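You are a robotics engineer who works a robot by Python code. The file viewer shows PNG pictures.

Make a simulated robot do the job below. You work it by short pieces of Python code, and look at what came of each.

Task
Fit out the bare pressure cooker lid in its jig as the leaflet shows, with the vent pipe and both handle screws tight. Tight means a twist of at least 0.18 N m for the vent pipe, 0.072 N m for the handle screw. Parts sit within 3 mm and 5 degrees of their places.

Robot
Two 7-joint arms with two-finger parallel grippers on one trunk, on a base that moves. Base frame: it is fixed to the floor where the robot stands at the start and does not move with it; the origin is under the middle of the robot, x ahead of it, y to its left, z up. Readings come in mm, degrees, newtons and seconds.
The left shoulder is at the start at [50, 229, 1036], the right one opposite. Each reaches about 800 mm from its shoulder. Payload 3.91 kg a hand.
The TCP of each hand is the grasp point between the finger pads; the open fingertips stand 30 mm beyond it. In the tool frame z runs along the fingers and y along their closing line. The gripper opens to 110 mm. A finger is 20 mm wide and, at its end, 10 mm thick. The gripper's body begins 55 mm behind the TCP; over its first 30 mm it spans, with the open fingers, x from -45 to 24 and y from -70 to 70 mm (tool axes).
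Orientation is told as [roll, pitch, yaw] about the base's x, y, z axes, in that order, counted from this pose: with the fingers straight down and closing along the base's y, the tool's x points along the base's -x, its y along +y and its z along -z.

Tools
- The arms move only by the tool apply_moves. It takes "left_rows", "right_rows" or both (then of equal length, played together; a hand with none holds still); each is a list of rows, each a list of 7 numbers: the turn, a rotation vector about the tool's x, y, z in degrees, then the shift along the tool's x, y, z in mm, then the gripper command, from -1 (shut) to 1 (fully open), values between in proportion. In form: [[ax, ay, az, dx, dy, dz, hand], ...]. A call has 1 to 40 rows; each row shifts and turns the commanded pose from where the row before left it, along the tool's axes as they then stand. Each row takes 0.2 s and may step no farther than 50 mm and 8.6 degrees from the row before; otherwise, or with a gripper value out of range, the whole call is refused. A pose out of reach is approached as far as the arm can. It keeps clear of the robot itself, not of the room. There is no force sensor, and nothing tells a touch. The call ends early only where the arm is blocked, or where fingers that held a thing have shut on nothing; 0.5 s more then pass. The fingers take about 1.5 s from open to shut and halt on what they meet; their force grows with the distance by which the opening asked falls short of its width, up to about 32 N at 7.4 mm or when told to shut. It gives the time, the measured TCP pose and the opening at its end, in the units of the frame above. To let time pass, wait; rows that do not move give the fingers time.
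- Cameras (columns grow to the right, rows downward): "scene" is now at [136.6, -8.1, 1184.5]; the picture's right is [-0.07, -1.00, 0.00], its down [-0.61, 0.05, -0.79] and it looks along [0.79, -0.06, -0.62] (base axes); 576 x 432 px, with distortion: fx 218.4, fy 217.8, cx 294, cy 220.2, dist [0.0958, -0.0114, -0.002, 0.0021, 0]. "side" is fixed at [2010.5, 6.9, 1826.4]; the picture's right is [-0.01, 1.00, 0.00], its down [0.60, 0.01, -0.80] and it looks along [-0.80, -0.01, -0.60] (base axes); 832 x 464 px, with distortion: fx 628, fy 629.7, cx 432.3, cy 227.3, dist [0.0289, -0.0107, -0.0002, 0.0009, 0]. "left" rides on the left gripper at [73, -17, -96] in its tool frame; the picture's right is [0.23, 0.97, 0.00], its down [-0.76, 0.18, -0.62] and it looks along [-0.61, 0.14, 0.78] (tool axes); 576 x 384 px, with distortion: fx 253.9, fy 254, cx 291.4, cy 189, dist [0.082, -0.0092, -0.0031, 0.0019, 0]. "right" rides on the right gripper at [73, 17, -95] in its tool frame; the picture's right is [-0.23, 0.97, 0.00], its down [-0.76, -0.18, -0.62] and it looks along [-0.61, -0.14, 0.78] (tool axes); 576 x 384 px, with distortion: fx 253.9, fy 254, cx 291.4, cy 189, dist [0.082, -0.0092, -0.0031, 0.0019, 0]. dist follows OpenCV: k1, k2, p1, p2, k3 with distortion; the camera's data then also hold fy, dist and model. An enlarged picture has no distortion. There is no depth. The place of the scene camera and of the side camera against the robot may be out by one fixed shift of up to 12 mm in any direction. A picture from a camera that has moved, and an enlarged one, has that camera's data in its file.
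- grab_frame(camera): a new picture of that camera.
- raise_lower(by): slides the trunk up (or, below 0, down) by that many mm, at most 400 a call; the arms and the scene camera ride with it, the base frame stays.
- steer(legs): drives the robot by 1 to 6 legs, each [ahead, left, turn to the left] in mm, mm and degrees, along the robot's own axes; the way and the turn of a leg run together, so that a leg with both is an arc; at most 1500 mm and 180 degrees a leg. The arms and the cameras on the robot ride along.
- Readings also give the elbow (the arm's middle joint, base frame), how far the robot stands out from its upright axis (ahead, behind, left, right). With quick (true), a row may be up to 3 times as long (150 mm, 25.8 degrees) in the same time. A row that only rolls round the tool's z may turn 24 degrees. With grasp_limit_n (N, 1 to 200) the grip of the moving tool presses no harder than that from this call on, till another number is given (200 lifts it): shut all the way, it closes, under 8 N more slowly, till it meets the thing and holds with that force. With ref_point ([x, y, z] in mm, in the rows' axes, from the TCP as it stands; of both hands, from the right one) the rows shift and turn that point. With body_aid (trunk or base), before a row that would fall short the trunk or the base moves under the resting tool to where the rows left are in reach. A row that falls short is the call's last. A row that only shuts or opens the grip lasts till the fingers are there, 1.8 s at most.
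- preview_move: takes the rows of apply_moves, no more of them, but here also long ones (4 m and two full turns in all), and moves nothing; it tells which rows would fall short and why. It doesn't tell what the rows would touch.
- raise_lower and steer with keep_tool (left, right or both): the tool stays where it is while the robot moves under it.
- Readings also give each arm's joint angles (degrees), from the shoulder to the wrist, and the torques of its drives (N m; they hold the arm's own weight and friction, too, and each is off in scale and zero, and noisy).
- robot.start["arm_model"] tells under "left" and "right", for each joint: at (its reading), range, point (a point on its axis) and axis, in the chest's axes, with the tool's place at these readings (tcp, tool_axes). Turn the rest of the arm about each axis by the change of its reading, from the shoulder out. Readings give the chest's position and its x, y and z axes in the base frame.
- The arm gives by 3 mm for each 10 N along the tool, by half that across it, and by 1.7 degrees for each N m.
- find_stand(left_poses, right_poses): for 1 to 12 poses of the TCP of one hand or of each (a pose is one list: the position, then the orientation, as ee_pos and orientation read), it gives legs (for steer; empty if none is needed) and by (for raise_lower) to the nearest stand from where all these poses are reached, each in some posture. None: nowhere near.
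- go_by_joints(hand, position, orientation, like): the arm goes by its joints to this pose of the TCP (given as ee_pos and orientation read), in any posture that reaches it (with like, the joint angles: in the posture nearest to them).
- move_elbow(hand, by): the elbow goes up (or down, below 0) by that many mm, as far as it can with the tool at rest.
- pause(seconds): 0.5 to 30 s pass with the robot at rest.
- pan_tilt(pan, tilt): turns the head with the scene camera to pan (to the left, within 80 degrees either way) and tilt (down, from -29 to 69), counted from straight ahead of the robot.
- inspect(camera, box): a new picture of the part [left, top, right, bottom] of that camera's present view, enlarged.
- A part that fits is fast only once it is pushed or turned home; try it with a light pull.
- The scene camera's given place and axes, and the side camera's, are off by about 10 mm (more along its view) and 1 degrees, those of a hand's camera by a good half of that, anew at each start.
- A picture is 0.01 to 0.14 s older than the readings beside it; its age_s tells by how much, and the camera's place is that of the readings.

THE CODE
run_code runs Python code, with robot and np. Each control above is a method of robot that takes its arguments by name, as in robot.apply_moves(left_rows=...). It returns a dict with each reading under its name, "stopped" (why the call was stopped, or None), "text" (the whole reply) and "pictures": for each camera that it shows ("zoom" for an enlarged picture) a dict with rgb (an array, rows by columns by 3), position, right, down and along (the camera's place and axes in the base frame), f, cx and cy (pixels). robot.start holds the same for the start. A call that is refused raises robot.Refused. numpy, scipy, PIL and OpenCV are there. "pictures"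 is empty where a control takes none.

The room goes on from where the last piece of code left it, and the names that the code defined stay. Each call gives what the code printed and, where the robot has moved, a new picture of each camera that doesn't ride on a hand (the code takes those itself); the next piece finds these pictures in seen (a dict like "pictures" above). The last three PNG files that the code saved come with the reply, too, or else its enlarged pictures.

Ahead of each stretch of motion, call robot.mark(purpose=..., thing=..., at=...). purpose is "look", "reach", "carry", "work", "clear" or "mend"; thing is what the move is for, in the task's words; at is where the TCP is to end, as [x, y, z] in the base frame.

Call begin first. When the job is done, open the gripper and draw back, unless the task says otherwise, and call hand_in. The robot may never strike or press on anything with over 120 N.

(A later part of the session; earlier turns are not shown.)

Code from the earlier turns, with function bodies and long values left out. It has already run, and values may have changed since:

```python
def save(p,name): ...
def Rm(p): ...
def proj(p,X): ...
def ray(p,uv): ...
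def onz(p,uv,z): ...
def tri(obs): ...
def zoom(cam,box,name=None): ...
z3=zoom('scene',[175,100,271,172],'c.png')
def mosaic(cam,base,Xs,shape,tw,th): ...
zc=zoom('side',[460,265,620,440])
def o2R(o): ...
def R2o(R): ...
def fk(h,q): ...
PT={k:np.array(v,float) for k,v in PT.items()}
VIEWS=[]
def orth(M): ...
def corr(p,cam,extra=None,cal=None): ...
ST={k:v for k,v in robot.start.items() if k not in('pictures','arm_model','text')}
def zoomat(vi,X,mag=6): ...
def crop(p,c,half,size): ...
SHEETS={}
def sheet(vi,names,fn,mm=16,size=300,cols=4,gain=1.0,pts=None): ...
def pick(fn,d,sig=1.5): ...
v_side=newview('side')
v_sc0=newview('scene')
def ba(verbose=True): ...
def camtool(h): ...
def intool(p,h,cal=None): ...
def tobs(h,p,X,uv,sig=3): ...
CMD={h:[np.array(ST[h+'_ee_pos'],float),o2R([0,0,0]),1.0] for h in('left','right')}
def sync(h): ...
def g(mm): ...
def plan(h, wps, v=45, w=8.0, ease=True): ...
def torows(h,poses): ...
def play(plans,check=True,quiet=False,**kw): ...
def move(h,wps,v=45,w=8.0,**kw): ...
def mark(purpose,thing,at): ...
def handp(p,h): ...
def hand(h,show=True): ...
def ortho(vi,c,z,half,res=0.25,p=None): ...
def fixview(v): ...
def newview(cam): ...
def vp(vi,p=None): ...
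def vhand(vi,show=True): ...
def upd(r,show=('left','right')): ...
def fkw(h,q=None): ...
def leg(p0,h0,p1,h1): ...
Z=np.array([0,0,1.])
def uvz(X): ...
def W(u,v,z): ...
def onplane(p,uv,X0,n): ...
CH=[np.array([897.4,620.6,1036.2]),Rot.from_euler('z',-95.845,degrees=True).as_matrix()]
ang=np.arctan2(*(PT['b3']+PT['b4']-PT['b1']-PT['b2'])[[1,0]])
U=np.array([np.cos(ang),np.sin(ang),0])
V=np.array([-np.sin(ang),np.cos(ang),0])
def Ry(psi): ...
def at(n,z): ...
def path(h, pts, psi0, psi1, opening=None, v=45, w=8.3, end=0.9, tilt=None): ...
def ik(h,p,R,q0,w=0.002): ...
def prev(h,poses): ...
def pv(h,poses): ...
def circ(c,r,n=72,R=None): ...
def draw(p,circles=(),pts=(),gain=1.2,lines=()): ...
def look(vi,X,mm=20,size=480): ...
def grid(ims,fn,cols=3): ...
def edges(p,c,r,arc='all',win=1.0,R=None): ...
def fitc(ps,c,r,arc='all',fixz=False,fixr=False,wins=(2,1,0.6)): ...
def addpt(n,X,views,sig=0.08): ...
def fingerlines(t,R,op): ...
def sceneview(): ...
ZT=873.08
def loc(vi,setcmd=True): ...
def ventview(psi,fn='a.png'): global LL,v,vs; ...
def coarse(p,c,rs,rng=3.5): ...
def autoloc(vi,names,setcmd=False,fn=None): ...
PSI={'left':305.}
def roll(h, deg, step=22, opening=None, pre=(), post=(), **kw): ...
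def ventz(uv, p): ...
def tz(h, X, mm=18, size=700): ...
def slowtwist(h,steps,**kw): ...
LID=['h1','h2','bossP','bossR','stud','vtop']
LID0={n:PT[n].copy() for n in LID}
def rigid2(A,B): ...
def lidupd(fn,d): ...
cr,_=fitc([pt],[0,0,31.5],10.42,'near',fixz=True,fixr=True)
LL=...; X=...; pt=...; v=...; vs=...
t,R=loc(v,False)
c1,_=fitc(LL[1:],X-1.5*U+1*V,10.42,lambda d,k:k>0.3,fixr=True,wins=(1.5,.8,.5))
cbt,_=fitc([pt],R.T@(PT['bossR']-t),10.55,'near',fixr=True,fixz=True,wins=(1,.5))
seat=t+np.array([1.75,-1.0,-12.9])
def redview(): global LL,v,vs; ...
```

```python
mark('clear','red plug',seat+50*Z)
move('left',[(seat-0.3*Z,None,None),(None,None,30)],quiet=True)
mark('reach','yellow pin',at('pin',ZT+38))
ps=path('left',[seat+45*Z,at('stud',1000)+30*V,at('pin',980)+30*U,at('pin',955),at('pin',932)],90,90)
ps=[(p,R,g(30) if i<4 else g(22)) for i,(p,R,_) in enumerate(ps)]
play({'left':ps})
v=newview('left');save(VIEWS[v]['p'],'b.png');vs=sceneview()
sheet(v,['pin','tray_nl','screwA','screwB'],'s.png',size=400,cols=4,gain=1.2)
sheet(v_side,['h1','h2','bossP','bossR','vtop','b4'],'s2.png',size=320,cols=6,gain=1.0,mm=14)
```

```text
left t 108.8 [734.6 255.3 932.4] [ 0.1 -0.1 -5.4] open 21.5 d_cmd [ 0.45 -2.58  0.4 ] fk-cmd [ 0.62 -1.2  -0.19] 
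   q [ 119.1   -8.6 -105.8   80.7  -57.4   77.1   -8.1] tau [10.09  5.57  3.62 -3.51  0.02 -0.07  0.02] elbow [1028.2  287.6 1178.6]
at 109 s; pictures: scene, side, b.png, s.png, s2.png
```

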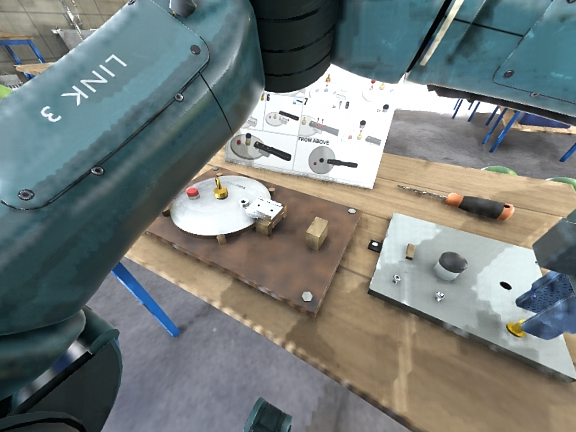

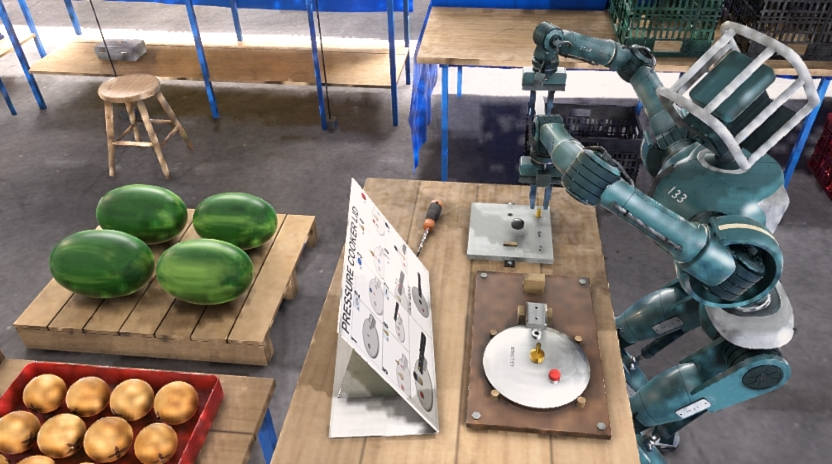

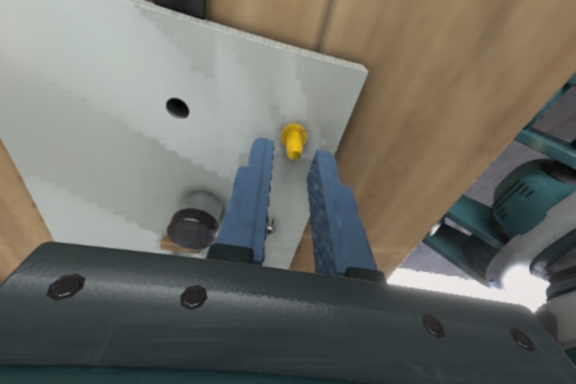

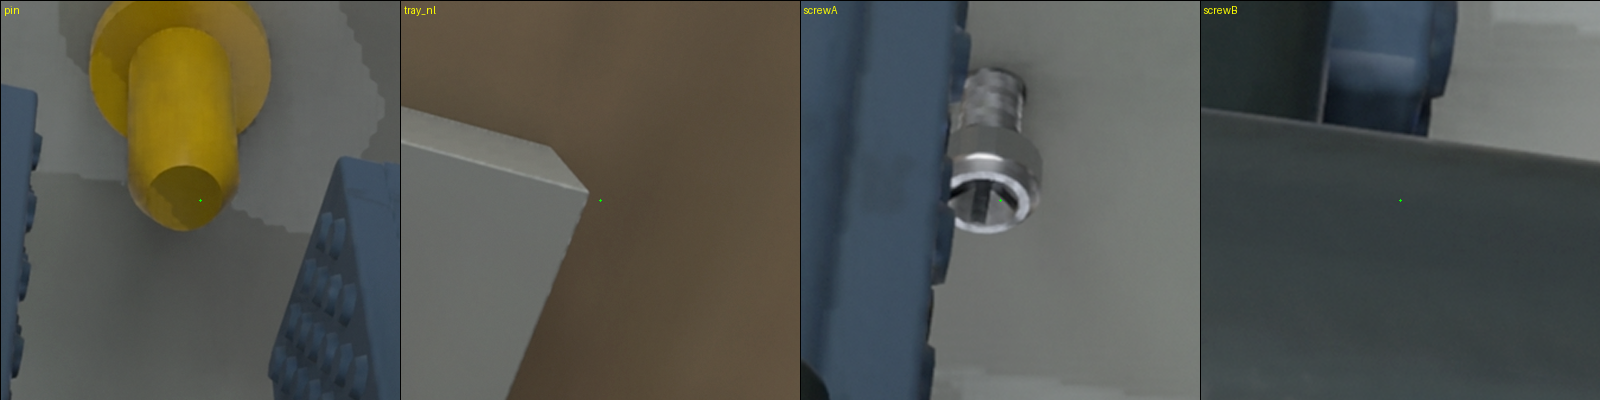

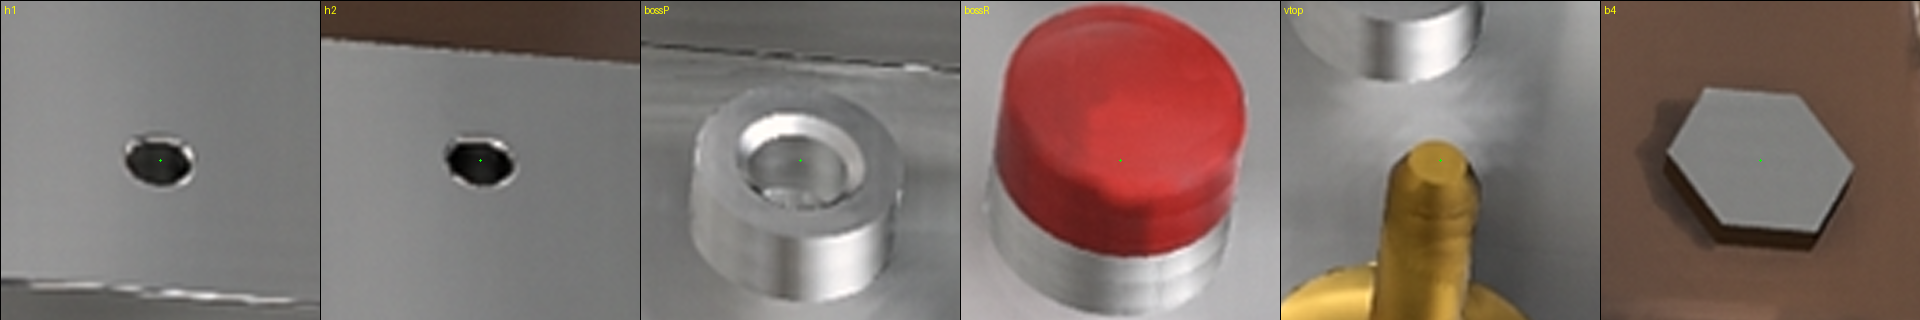

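```python
lidupd('s2.png',{'h1':(160,161.5),'h2':(480.5,162),'bossP':(800.5,162),'vtop':(1439.5,162)})
pick('s.png',{'pin':(185,198.5),'tray_nl':(589,193),'screwA':(985,202)});loc(v)
mark('reach','yellow pin',at('pin',ZT+38))
play({'left':path('left',[at('pin',ZT+38)],90,90)},quiet=True)
move('left',[(None,None,0)],grasp_limit_n=25)
pt=tz('left',[0,0,25],18,640);c,_=coarse(pt,[0,0,14],[2.9],2.5);cp,rp=fitc([pt],c,2.9,fixz=True,wins=(.6,.4));cf,_=fitc([pt],[cp[0],cp[1],38],8,'near',fixz=True,fixr=True,wins=(1,.5))
if 5.5<ST['left_opening']<10.5:
    mark('carry','yellow pin',at('bossP',945.1))
    tg=at('bossP',958)-Ry(90)@np.array([cp[0],cp[1],0])
    play({'left':path('left',[at('pin',945),at('pin',980)+35*U,tg+25*Z-25*U,tg],90,90)})
    v=newview('left');save(VIEWS[v]['p'],'b.png');vs=sceneview()
    t,R=autoloc(v,['h1','h2'],fn='s.png')
    X=t+R@cf;print(X,PT['bossP'])
    LL=[look(vv,X-3*Z,22,640) for vv in(v,v_side,vs)]
    grid([draw(q,[(X,8),(PT['bossP'],9),(PT['bossP'],5.55),(t+R@cp,rp)]) for q in LL],'a.png')
```

```text
rot -0.8707943517546068 res [0.05 0.02 0.04 0.02]
h1 [1125.48  200.79  911.09] [-0.49  0.98  0.  ]
h2 [1095.76  204.07  911.12] [-0.44  1.43  0.  ]
bossP [1161.17  196.58  907.09] [-0.55  0.44  0.  ]
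bossR [1266.76  214.9   907.12] [-0.26 -1.16  0.  ]
stud [1218.88  190.06  910.73] [-0.64 -0.44  0.  ]
vtop [1218.88  190.06  942.3 ] [-0.64 -0.44  0.  ]
e [ 1.08  0.03  0.94 -0.    0.02  0.03] res [ 0.45 -0.3  -0.08  0.5  -0.1  -0.2 ]
left seen at [734.65 255.81 932.05] [ 0.14 -0.06 -5.33] d_cmd [ 0.5  -2.07  0.05]
left t 110.9 [733.5 257.2 910.7] [ 0.1 -0.1 -5.6] open 7.7 d_cmd [-0.65 -0.68 -0.38] fk-cmd [-0.34  1.53  0.37] 
   q [ 117.4   -9.1 -107.1   81.9  -58.9   74.9   -7.1] tau [ 9.95  5.02  3.58 -3.89  0.07  0.06  0.01] elbow [1025.2  282.8 1170.5]
fit [ 0.01  0.06 14.    2.97] n 69 med 0.029
fit [ 0.05 -0.18 38.    8.  ] n 28 med 0.032
left t 114.5 [1160.3  196.1  957.8] [ 0.1 -0.1 -5.6] open 7.7 d_cmd [-0.87 -0.41 -0.2 ] fk-cmd [-0.1   1.23  0.07] 
   q [ 130.    65.  -116.5  113.1  -71.3   93.5  -44.8] tau [ 7.25 -6.35  4.13 -2.52  0.02 -0.03  0.01] elbow [1378.3  404.2 1120.8]
fit [1125.36  199.26  911.09    2.92] n 72 med 0.042
fit [1095.51  202.84  911.12    3.02] n 74 med 0.081
e [ 1.23  0.11  0.5  -0.01  0.06 -0.01] res [ 1.18 -0.11 -0.94  0.13]
left seen at [1161.19  197.57  957.47] [ 0.14 -0.01 -5.34] d_cmd [ 0.01  1.06 -0.53]
[1161.13  197.49  919.47] [1161.17  196.58  907.09]
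at 115 s; pictures: scene, side, b.png, s.png, a.png
```

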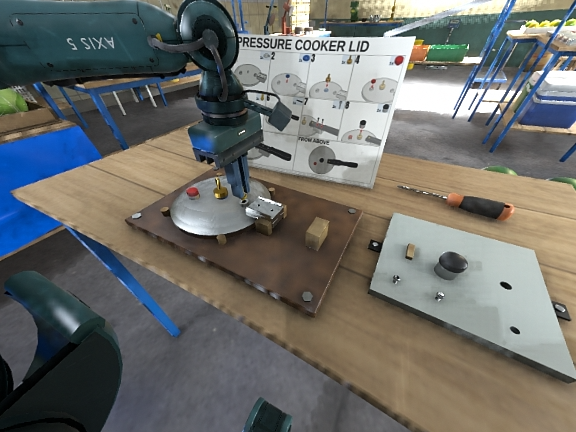

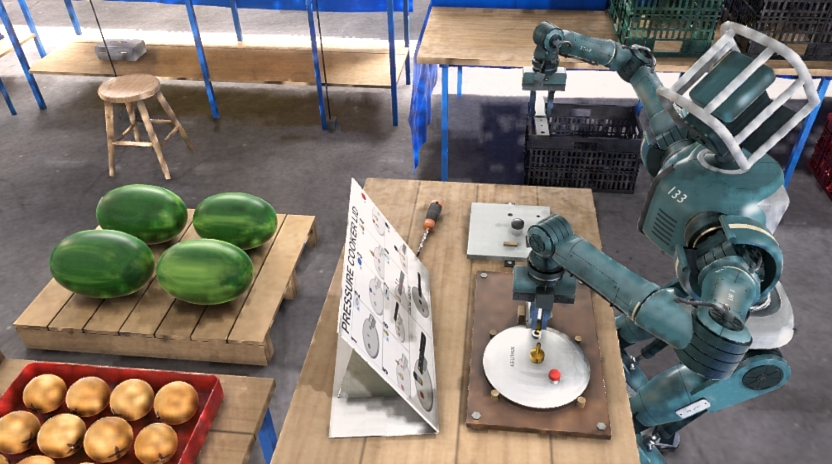

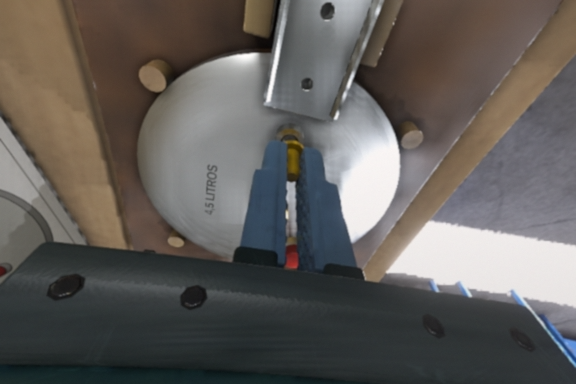

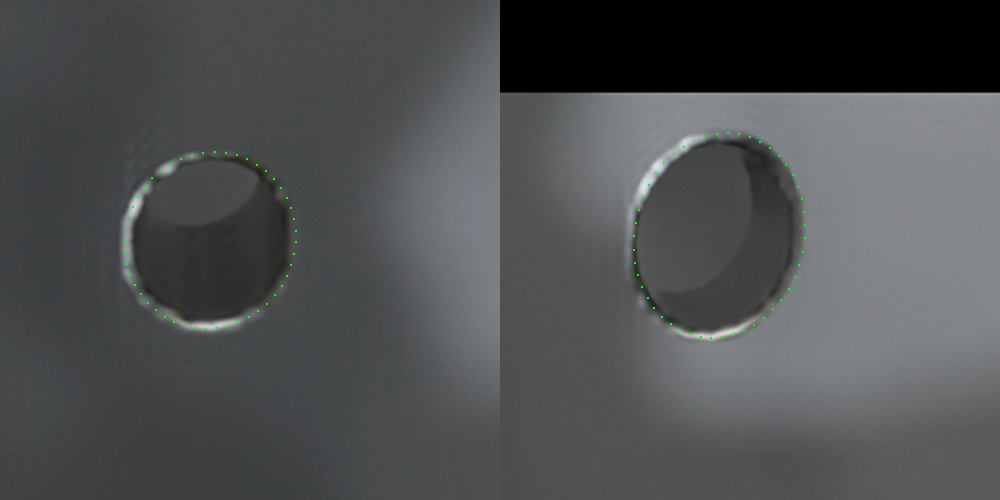

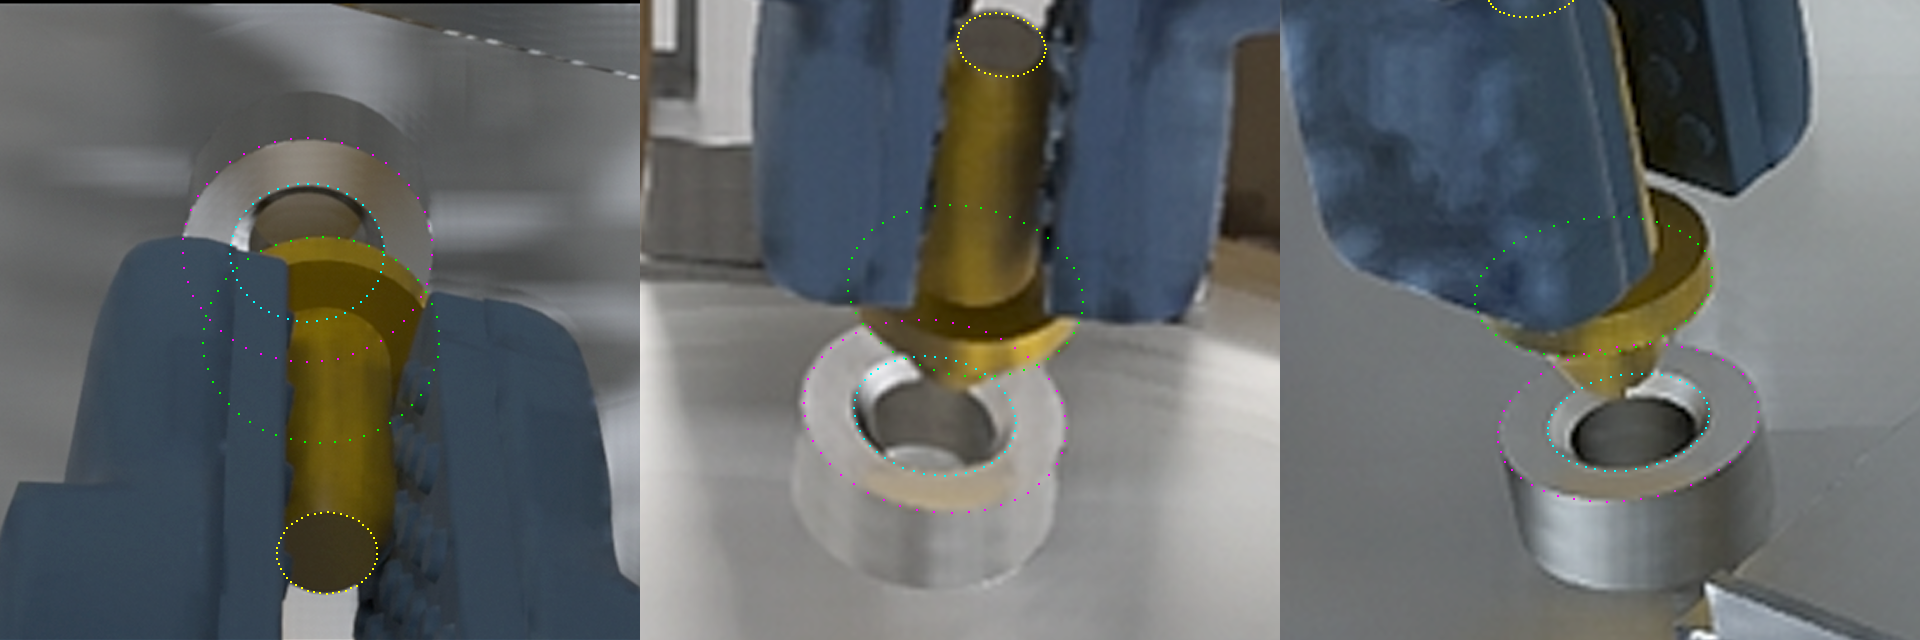

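```python
CMD['left'][0]=t.copy();seat=t+PT['bossP']-X
mark('carry','yellow pin',seat)
move('left',[(seat+8*Z,None,None,5),(seat,None,None,3)],quiet=True)
mark('work','yellow pin',seat)
move('left',[(seat-5*Z,None,None,2)])
def pinview():
    global v,vs,LL
    v=newview('left');vs=sceneview();X=PT['bossP']
    LL=[look(vv,X+2*Z,18,480) for vv in(v,v_side,vs)];pt=intool(LL[0],'left')
    return [draw(pt,[(cf,8),(cp,rp)])]+[draw(q,[(X,8),(X,9)]) for q in LL[1:]]
i1=pinview()
move('left',[(seat+2*Z,None,None,3)])
grid(i1+pinview(),'a.png')
```

```text
left t 116.5 [1160.8  195.9  945.9] [ 0.  -0.2 -5.5] open 7.7 d_cmd [-0.42 -0.76  5.81] fk-cmd [-0.17 -0.62  4.52] 
   q [ 128.3   65.3 -116.9  113.7  -72.9   91.9  -44.6] tau [ 4.01 -5.28  2.25 -0.6   0.02 -0.63  0.01] elbow [1380.6  399.7 1120.3]
left t 117.4 [1161.6  195.9  947.9] [ 0.2 -0.2 -5.5] open 7.7 d_cmd [ 0.38 -0.76  0.81] fk-cmd [-0.53  0.35 -0.12] 
   q [ 128.4   65.2 -116.6  113.6  -72.5   92.4  -44.6] tau [ 7.97 -6.48  4.17 -2.37  0.1   0.04 -0.01] elbow [1380.6  399.7 1120.3]
at 117 s; pictures: scene, side, a.png
```

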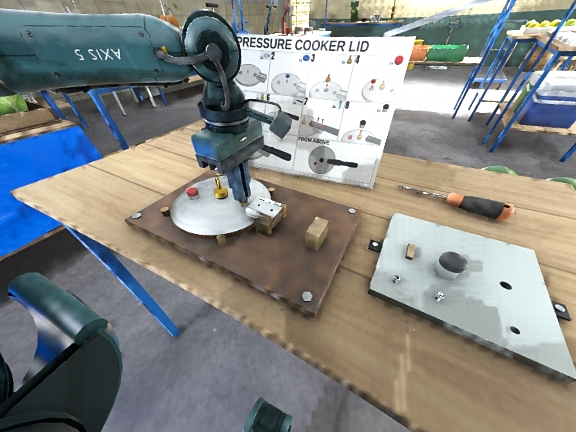

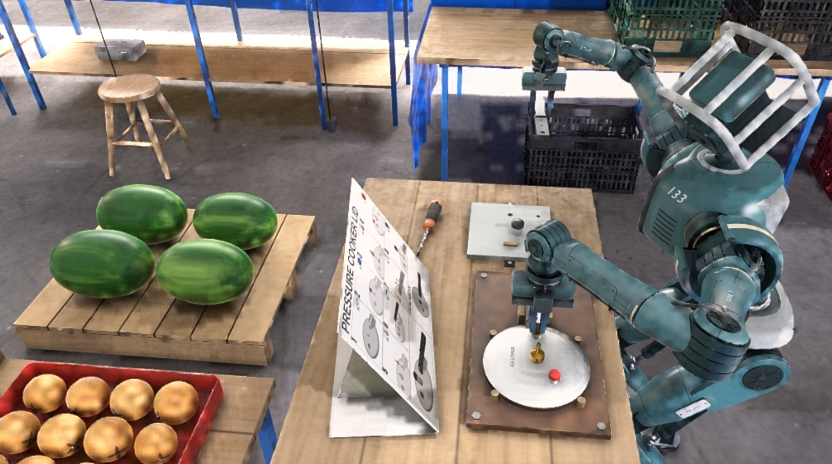

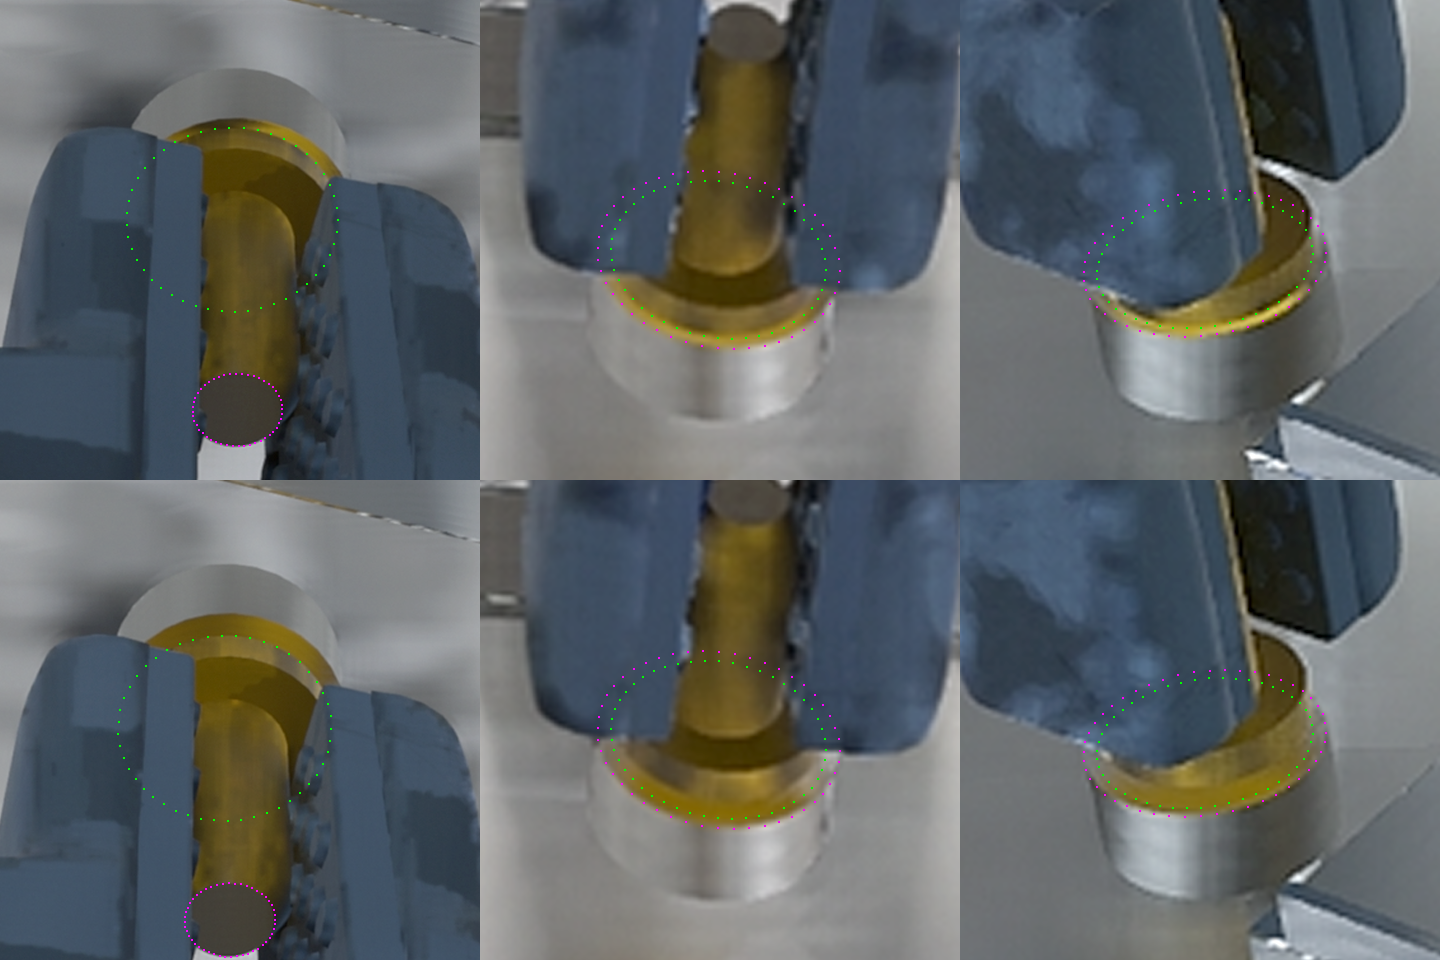

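```python
mark('work','yellow pin',seat)
move('left',[(seat+9*Z,None,None,4),(seat,None,None,4.5),(seat-9*Z,None,None,3)],grasp_limit_n=32)
i1=pinview()
c,_=coarse(intool(LL[0],'left'),cp,[rp],3);print('slip',c-cp)
move('left',[(seat+1.5*Z,None,None,4)])
grid(i1+pinview(),'a.png')
```

```text
left t 119.0 [1160.1  196.4  945.4] [-0.3 -0.4 -5.4] open 7.7 d_cmd [-1.12 -0.26  9.31] fk-cmd [-0.53 -0.78  8.48] 
   q [ 127.7   65.5 -116.1  113.9  -73.3   92.   -44.3] tau [ 1.4  -5.02  0.59  1.28  0.4  -0.97  0.03] elbow [1380.9  399.1 1116.9]
slip [0. 0. 0.]
left t 120.0 [1162.2  195.4  947.5] [ 0.1 -0.2 -5.4] open 7.7 d_cmd [ 0.98 -1.26  0.91] fk-cmd [-0.61 -0.33  1.37] 
   q [ 127.8   65.3 -115.7  113.5  -72.7   92.7  -44.5] tau [ 8.04 -6.39  4.24 -2.33  0.1   0.02 -0.03] elbow [1380.9  399.1 1116.9]
at 120 s; pictures: scene, side, a.png
```

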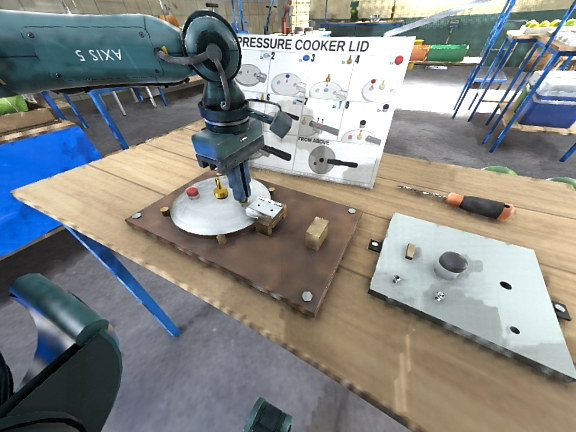

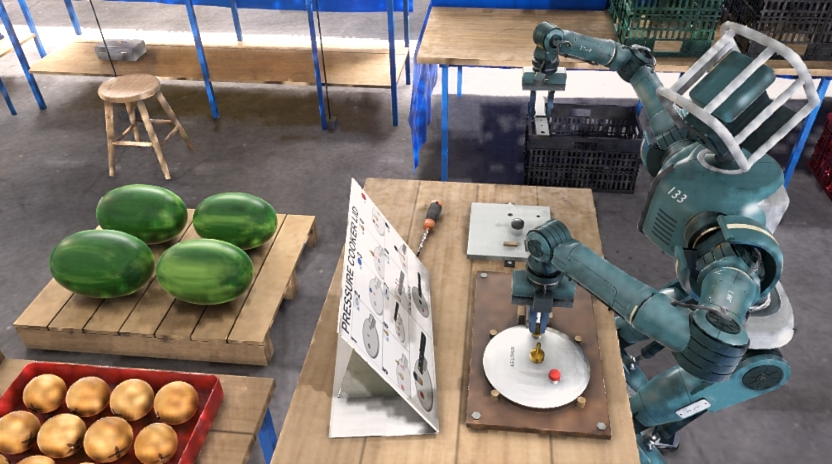

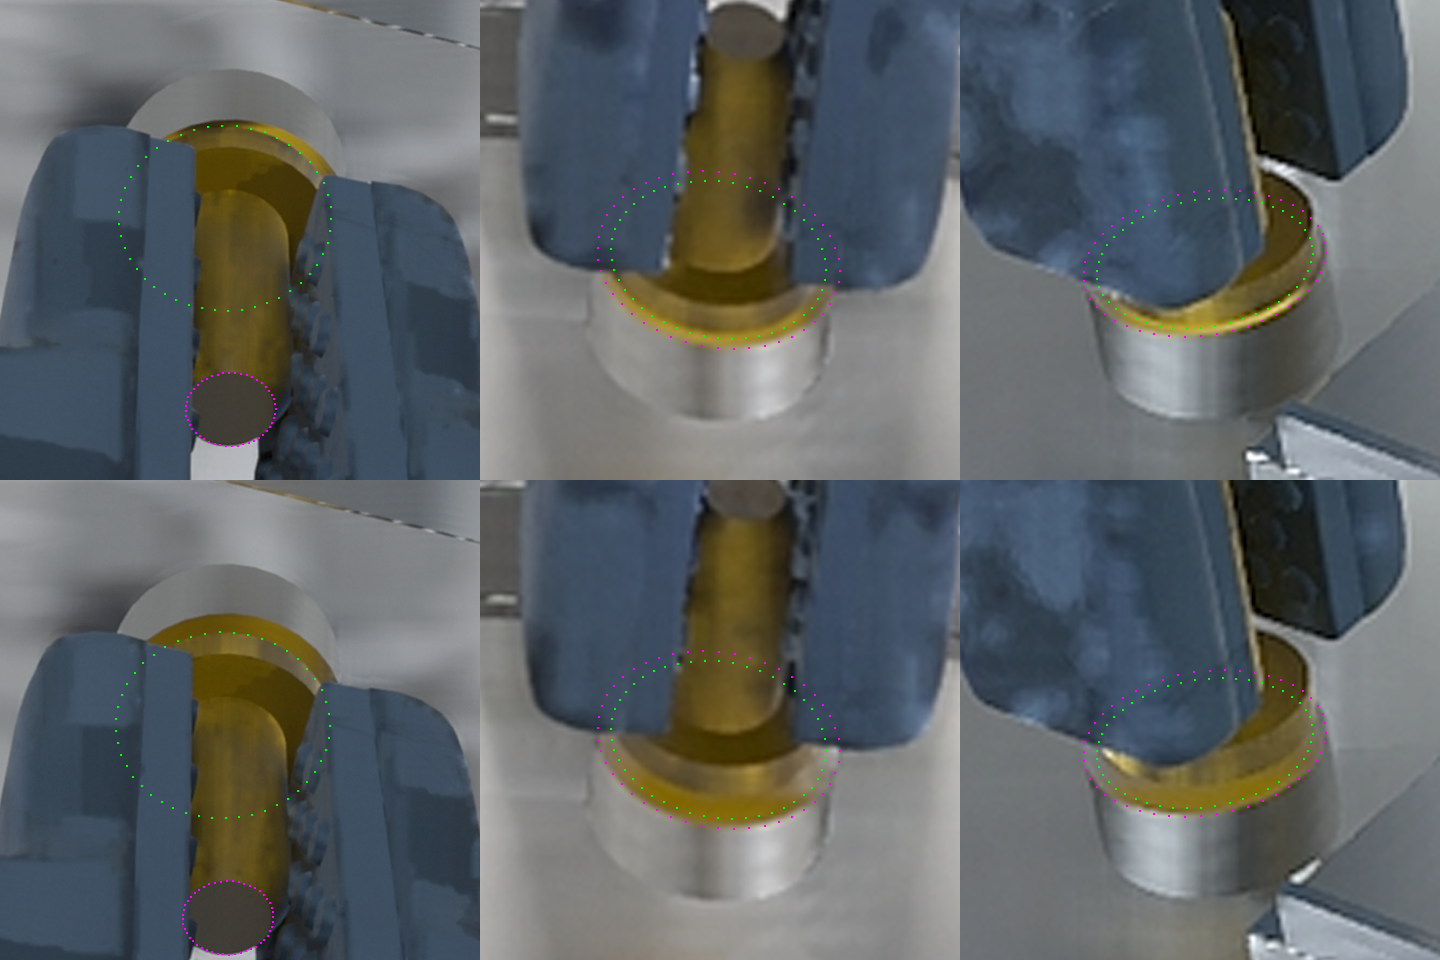

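```python
mark('clear','yellow pin',W(1220,385,1030))
move('left',[(seat-1.2*Z,None,None),(None,None,22)],quiet=True)
ps=path('left',[seat+45*Z,W(1220,385,1030)],90,90)
# turn only once the fingers are above the pin
k=next(i for i,x in enumerate(ps) if x[0][2]>seat[2]+22);n=len(ps)-k
ps=[(p,Ry(90+8.3*max(0,i-k+1)),gr) for i,(p,R,gr) in enumerate(ps)];PSI['left']=90+8.3*n
play({'left':ps})
mark('carry','handle',PT['h2']-40*U+34*Z)
r=upd(robot.steer(legs=[[0,72,0]]),());print(r['text'])
vs=sceneview();print(VIEWS[vs]['p']['position'])
PT['ptop']=at('bossP',931.1);LID.append('ptop');LID0['ptop']=np.r_[LID0['bossP'][:2],931.1]
sheet(vs,['b1','b2','b3','b4','screwA','screwB','tray_fr','h1','h2','ptop','vtop','tray_nr'],'s.png',size=300,cols=6,mm=14)
sheet(v_side,['h1','h2','ptop','vtop'],'s2.png',size=320,cols=4,gain=1.0,mm=14)
```

```text
left t 122.7 [1252.2  264.7 1030.7] [-0.1 -0.1 52.7] open 21.5 d_cmd [0.57 0.06 0.7 ] fk-cmd [0.16 0.77 1.3 ] 
   q [ 144.5   81.7 -111.5  114.9  -68.4  116.     5.3] tau [  5.03 -10.34   3.53  -1.77   0.04   0.03   0.  ] elbow [1419.2  475.8 1084. ]
clock: 124.3
left_ee_pos: [1323.6, 258.4, 1031.1]
left_orientation: [-0.1, -0.1, 52.6]
left_opening: 21.5
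left_joint angles: [144.4, 81.6, -111.6, 114.9, -68.5, 115.9, 5.1]
left_joint torques: [4.82, -10.31, 3.67, -1.86, 0.03, 0.0, 0.0]
left_elbow: [1487.9, 467.3, 1080.8]
right_ee_pos: [532.0, 276.5, 1039.9]
right_orientation: [0.0, -0.2, 176.1]
right_opening: 32.1
right_joint angles: [139.8, 72.4, -113.3, 101.1, -70.9, 111.4, -62.8]
right_joint torques: [7.95, -7.64, 4.72, -1.17, -0.03, -0.12, 0.07]
right_elbow: [441.7, 540.6, 1115.7]
trunk travel left (down, up): [-256.0, 247.0]
robot x, y, heading: [973.6, 614.3, -95.6]
stands out: [436.0, 295.0, 596.0, 583.0]
chest position: [969.5, 612.3, 1036.1]
chest axes: [[-0.1018, -0.9948, -0.0001], [0.9948, -0.1018, -0.0001], [0.0001, -0.0001, 1.0]]
head pan, tilt: [28.0, 42.0]
[1005.4  487.3 1177.7]
at 124 s; pictures: scene, side, s.png, s2.png
```

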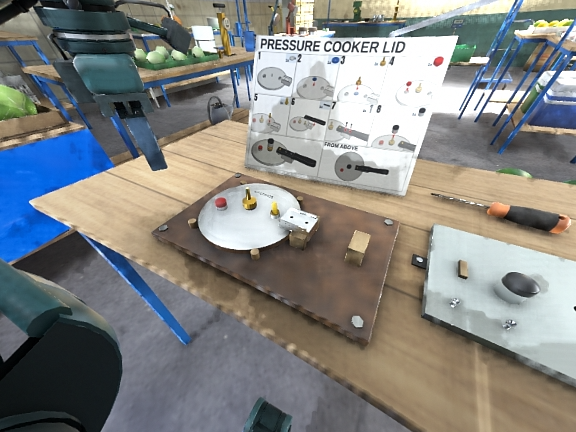

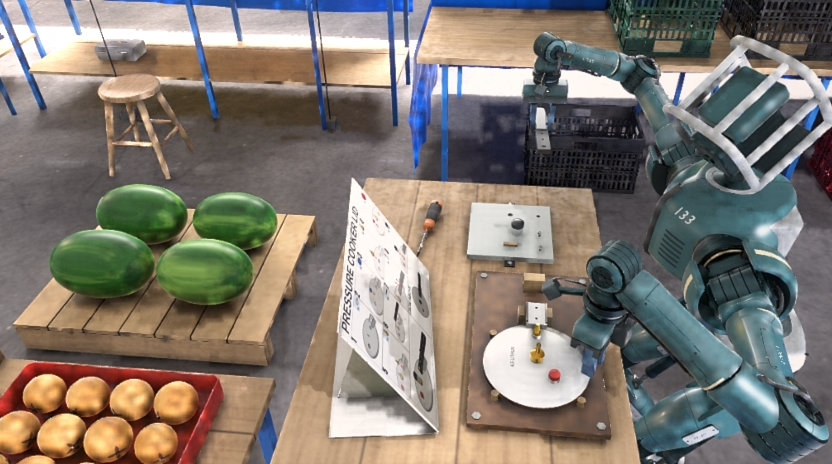

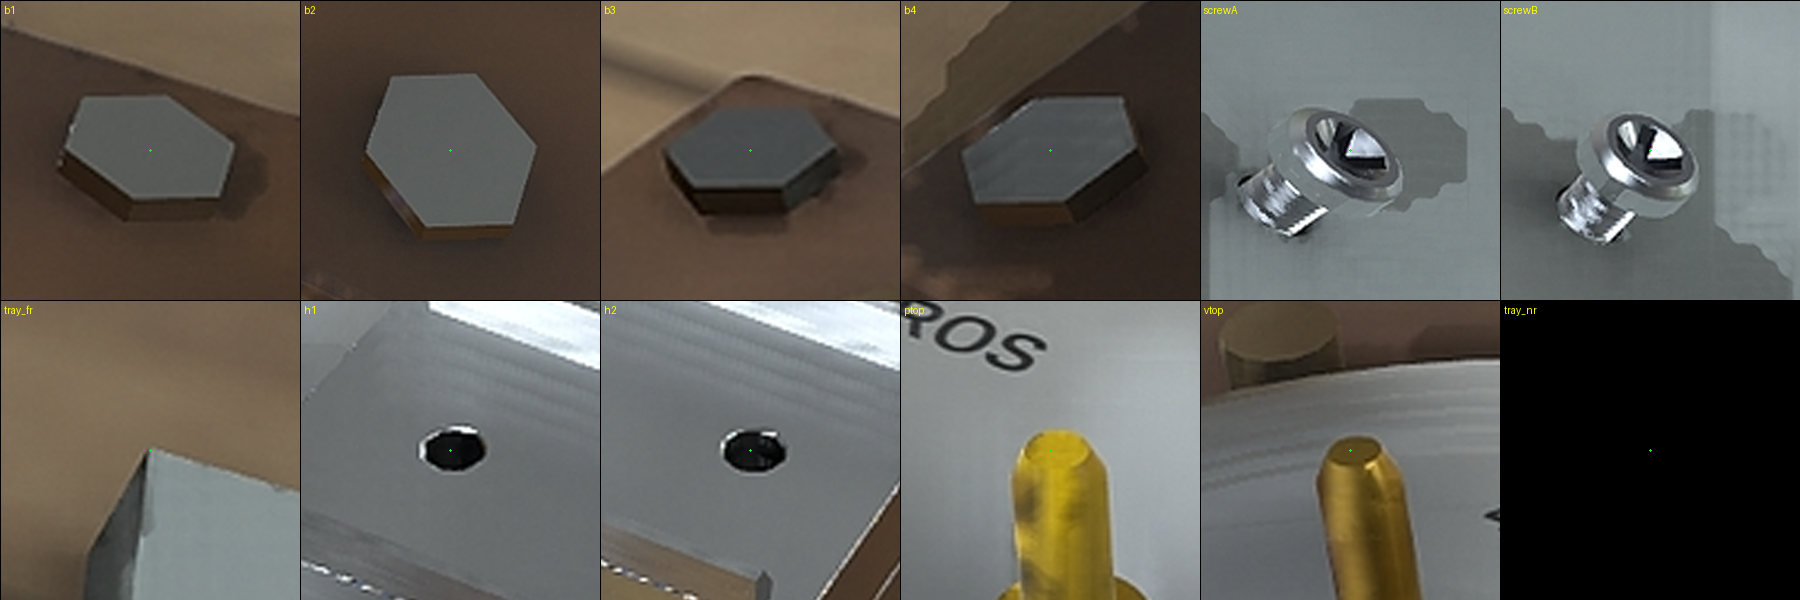

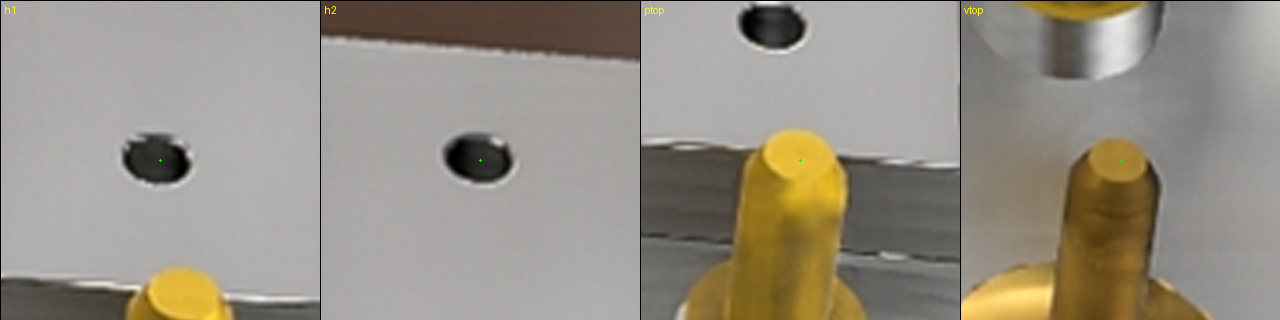

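```python
sh=np.array([71.7,-7.0,0]);CH[0]=CH[0]+sh
for h in CMD: CMD[h][0]=CMD[h][0]+sh
pick('s.png',{'b1':(150,147.5),'b2':(451.5,149.5),'b3':(751,147.5),'b4':(1052,149.5),'screwA':(1352,149),'screwB':(1650,149),'tray_fr':(149,449)});loc(vs);SCREF=vs
lidupd('s2.png',{'h1':(157.5,159),'h2':(479.5,158.5),'vtop':(1117.5,160)})
def cell(fn,uv):
    vi,cells,size,cols=SHEETS[fn];return vp(vi,cells[int(uv[1]//size)*cols+int(uv[0]//size)][1]),(uv[0]%size,uv[1]%size)
for n,a,b in[('h1',(453,449),(157.5,159)),('h2',(753,451),(479.5,158.5)),('ptop',(1058,449),(796,154)),('vtop',(1355,450),(1117.5,160))]:
    print(n,tri([cell('s.png',a),cell('s2.png',b)]))
dl=(PT['h1']-PT['h2']);dl[2]=0;dl/=np.linalg.norm(dl);psiH=np.degrees(np.arctan2(dl[1],dl[0])-ang)-90;print(psiH)
tg=at('h2',970.5)-40*dl
mark('carry','handle',at('h2',945.4)-40*dl)
play({'right':path('right',[tg-60*U+20*Z,tg],-88.3,psiH)})
v=newview('right');save(VIEWS[v]['p'],'b.png');vs=sceneview()
hp={n:tg+x*dl-22.3*Z for n,x in(('H2',40),('H1',70),('Hbig',106))}
sheet(vs,['Hbig','H1','H2','b2','ptop','h2'],'s.png',size=300,cols=6,mm=14,pts=hp,gain=1.5)
sheet(v_side,['Hbig','H1','H2'],'s2.png',size=300,cols=3,mm=14,pts=hp,gain=1.3)
```

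```text
e [-0.07 -0.14  0.27 -0.   -0.03  0.  ] res [ 0.46  0.6  -0.21 -0.32 -0.15  0.45 -0.44 -0.18 -0.93 -0.18  0.32 -0.12
  0.91 -0.28]
rot -0.932726726453169 res [0.08 0.11 0.11]
h1 [1125.38  200.66  911.09] [-0.59  0.86  0.  ]
h2 [1095.66  203.98  911.12] [-0.54  1.34  0.  ]
bossP [1161.07  196.42  907.09] [-0.66  0.28  0.  ]
bossR [1266.67  214.63  907.12] [-0.34 -1.44  0.  ]
stud [1218.77  189.84  910.73] [-0.75 -0.66  0.  ]
vtop [1218.77  189.84  942.3 ] [-0.75 -0.66  0.  ]
ptop [1161.07  196.42  931.1 ] [-0.66  0.28  0.  ]
h1 (array([1125.34,  200.62,  911.03]), [0.03, 0.03])
h2 (array([1095.52,  204.1 ,  911.02]), [0.05, 0.05])
ptop (array([1160.54,  196.33,  931.15]), [0.04, 0.04])
vtop (array([1218.66,  189.86,  942.1 ]), [0.04, 0.04])
-90.78930370127816
right t 128.1 [1056.7  208.   971.4] [  0.   -0.1 173.5] open 32.1 d_cmd [ 0.79 -0.41  0.9 ] fk-cmd [ 0.09 -0.37  1.08] 
   q [ 122.1   -9.5 -104.7   73.9  -53.7   81.8  -12.7] tau [12.17  3.56  3.59 -3.3   0.04 -0.17  0.  ] elbow [ 782.9  320.5 1190.6]
at 128 s; pictures: scene, side, b.png, s.png, s2.png
```

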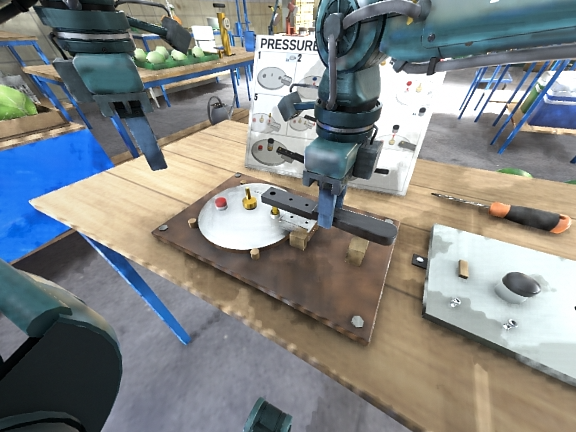

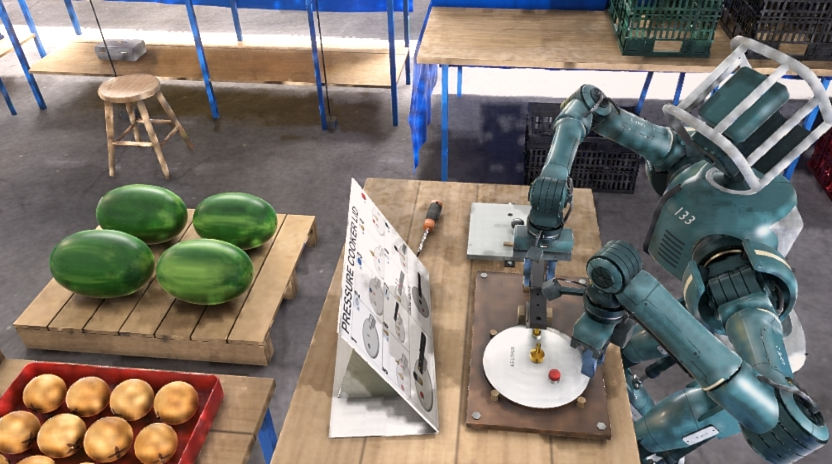

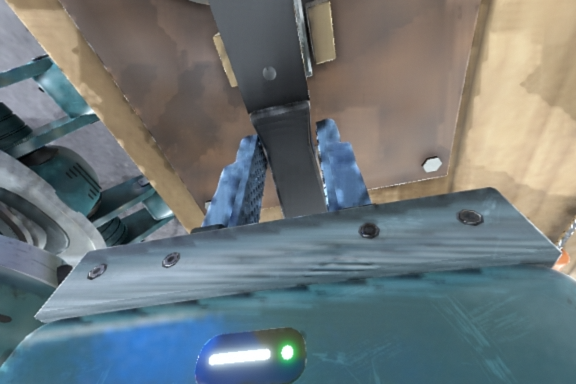

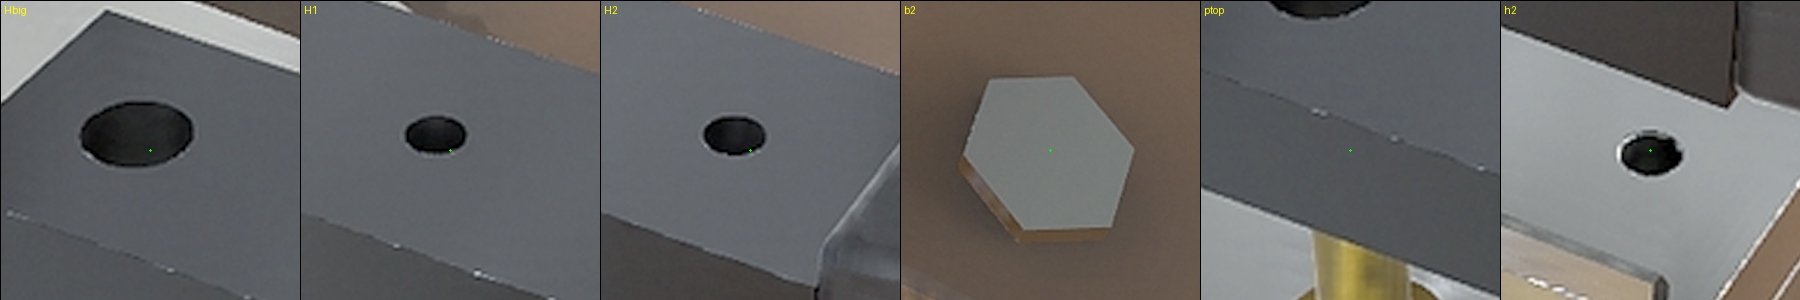

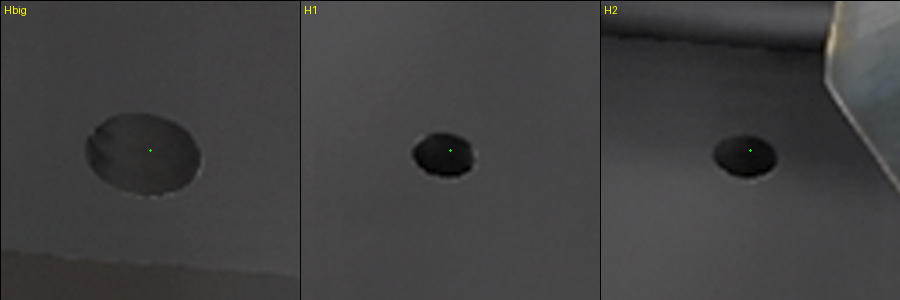

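```python
pick('s.png',{'b2':(1049,152.5),'h2':(1650.5,153)});loc(vs)
HH={}
for n,a,b,m in[('Hbig',(137,134),(143.5,155),'bossP'),('H1',(436,135),(444,155.5),'h1'),('H2',(734.5,135.5),(745,157.5),'h2')]:
    HH[n],e=tri([cell('s.png',a),cell('s2.png',b)]);print(n,HH[n],e,PT[m]-HH[n])
# wooden rest under the grip
X=W(965,308,911);a=look(vs,X,30,500);print(uvz(tri([(vp(v_side,zc),(375,21)),(vp(v_sc0,z3),(282,221))])[0]))
```

```text
e [-0.04 -0.32  0.13  0.01 -0.04 -0.02] res [ 0.17 -0.   -0.16 -0.05]
Hbig [1163.01  195.76  949.3 ] [0.04, 0.04] [ -1.94   0.66 -42.2 ]
H1 [1127.26  199.8   949.2 ] [0.04, 0.04] [ -1.88   0.87 -38.11]
H2 [1097.58  203.17  949.08] [0.02, 0.02] [ -1.92   0.81 -37.96]
[967.9  285.29 910.7 ]
at 128 s; pictures: 630_zoom.png
```

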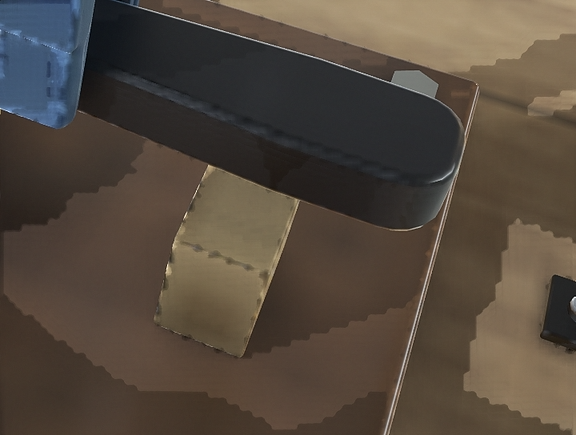

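```python
seatH=CMD['right'][0]+np.array([-1.95,0.8,-26.05])
mark('carry','handle',seatH)
move('right',[(seatH+23*Z,None,None,2.5),(seatH+0.6*Z,None,None,4)])
def handleview():
    global vs
    vs=sceneview();hp={'Hbig':at('bossP',923.1),'H1':at('h1',923.1),'H2':at('h2',923.1)}
    sheet(vs,['ptop','H1','H2','b2','vtop'],'s.png',size=360,cols=5,mm=12,pts=hp,gain=1.5)
    sheet(v_side,['ptop','H1','H2','vtop'],'s2.png',size=360,cols=4,mm=12,pts=hp,gain=1.3)
handleview()
v=newview('right');grid([draw(look(v,at('h2',920),8,500),gain=1.6),draw(look(vs,at('h1',915),50,700),gain=1.4)],'a.png')
```

```text
right t 130.0 [1054.9  208.9  946.5] [  0.   -0.1 173.5] open 32.1 d_cmd [ 0.94 -0.31  1.45] fk-cmd [ 0.57 -0.16  2.33] 
   q [ 120.2   -9.3 -106.2   76.2  -55.3   79.   -11.6] tau [10.69  2.27  3.37 -2.82 -0.11 -0.39  0.05] elbow [ 775.9  314.3 1185.5]
at 130 s; pictures: scene, side, s.png, s2.png, a.png
```

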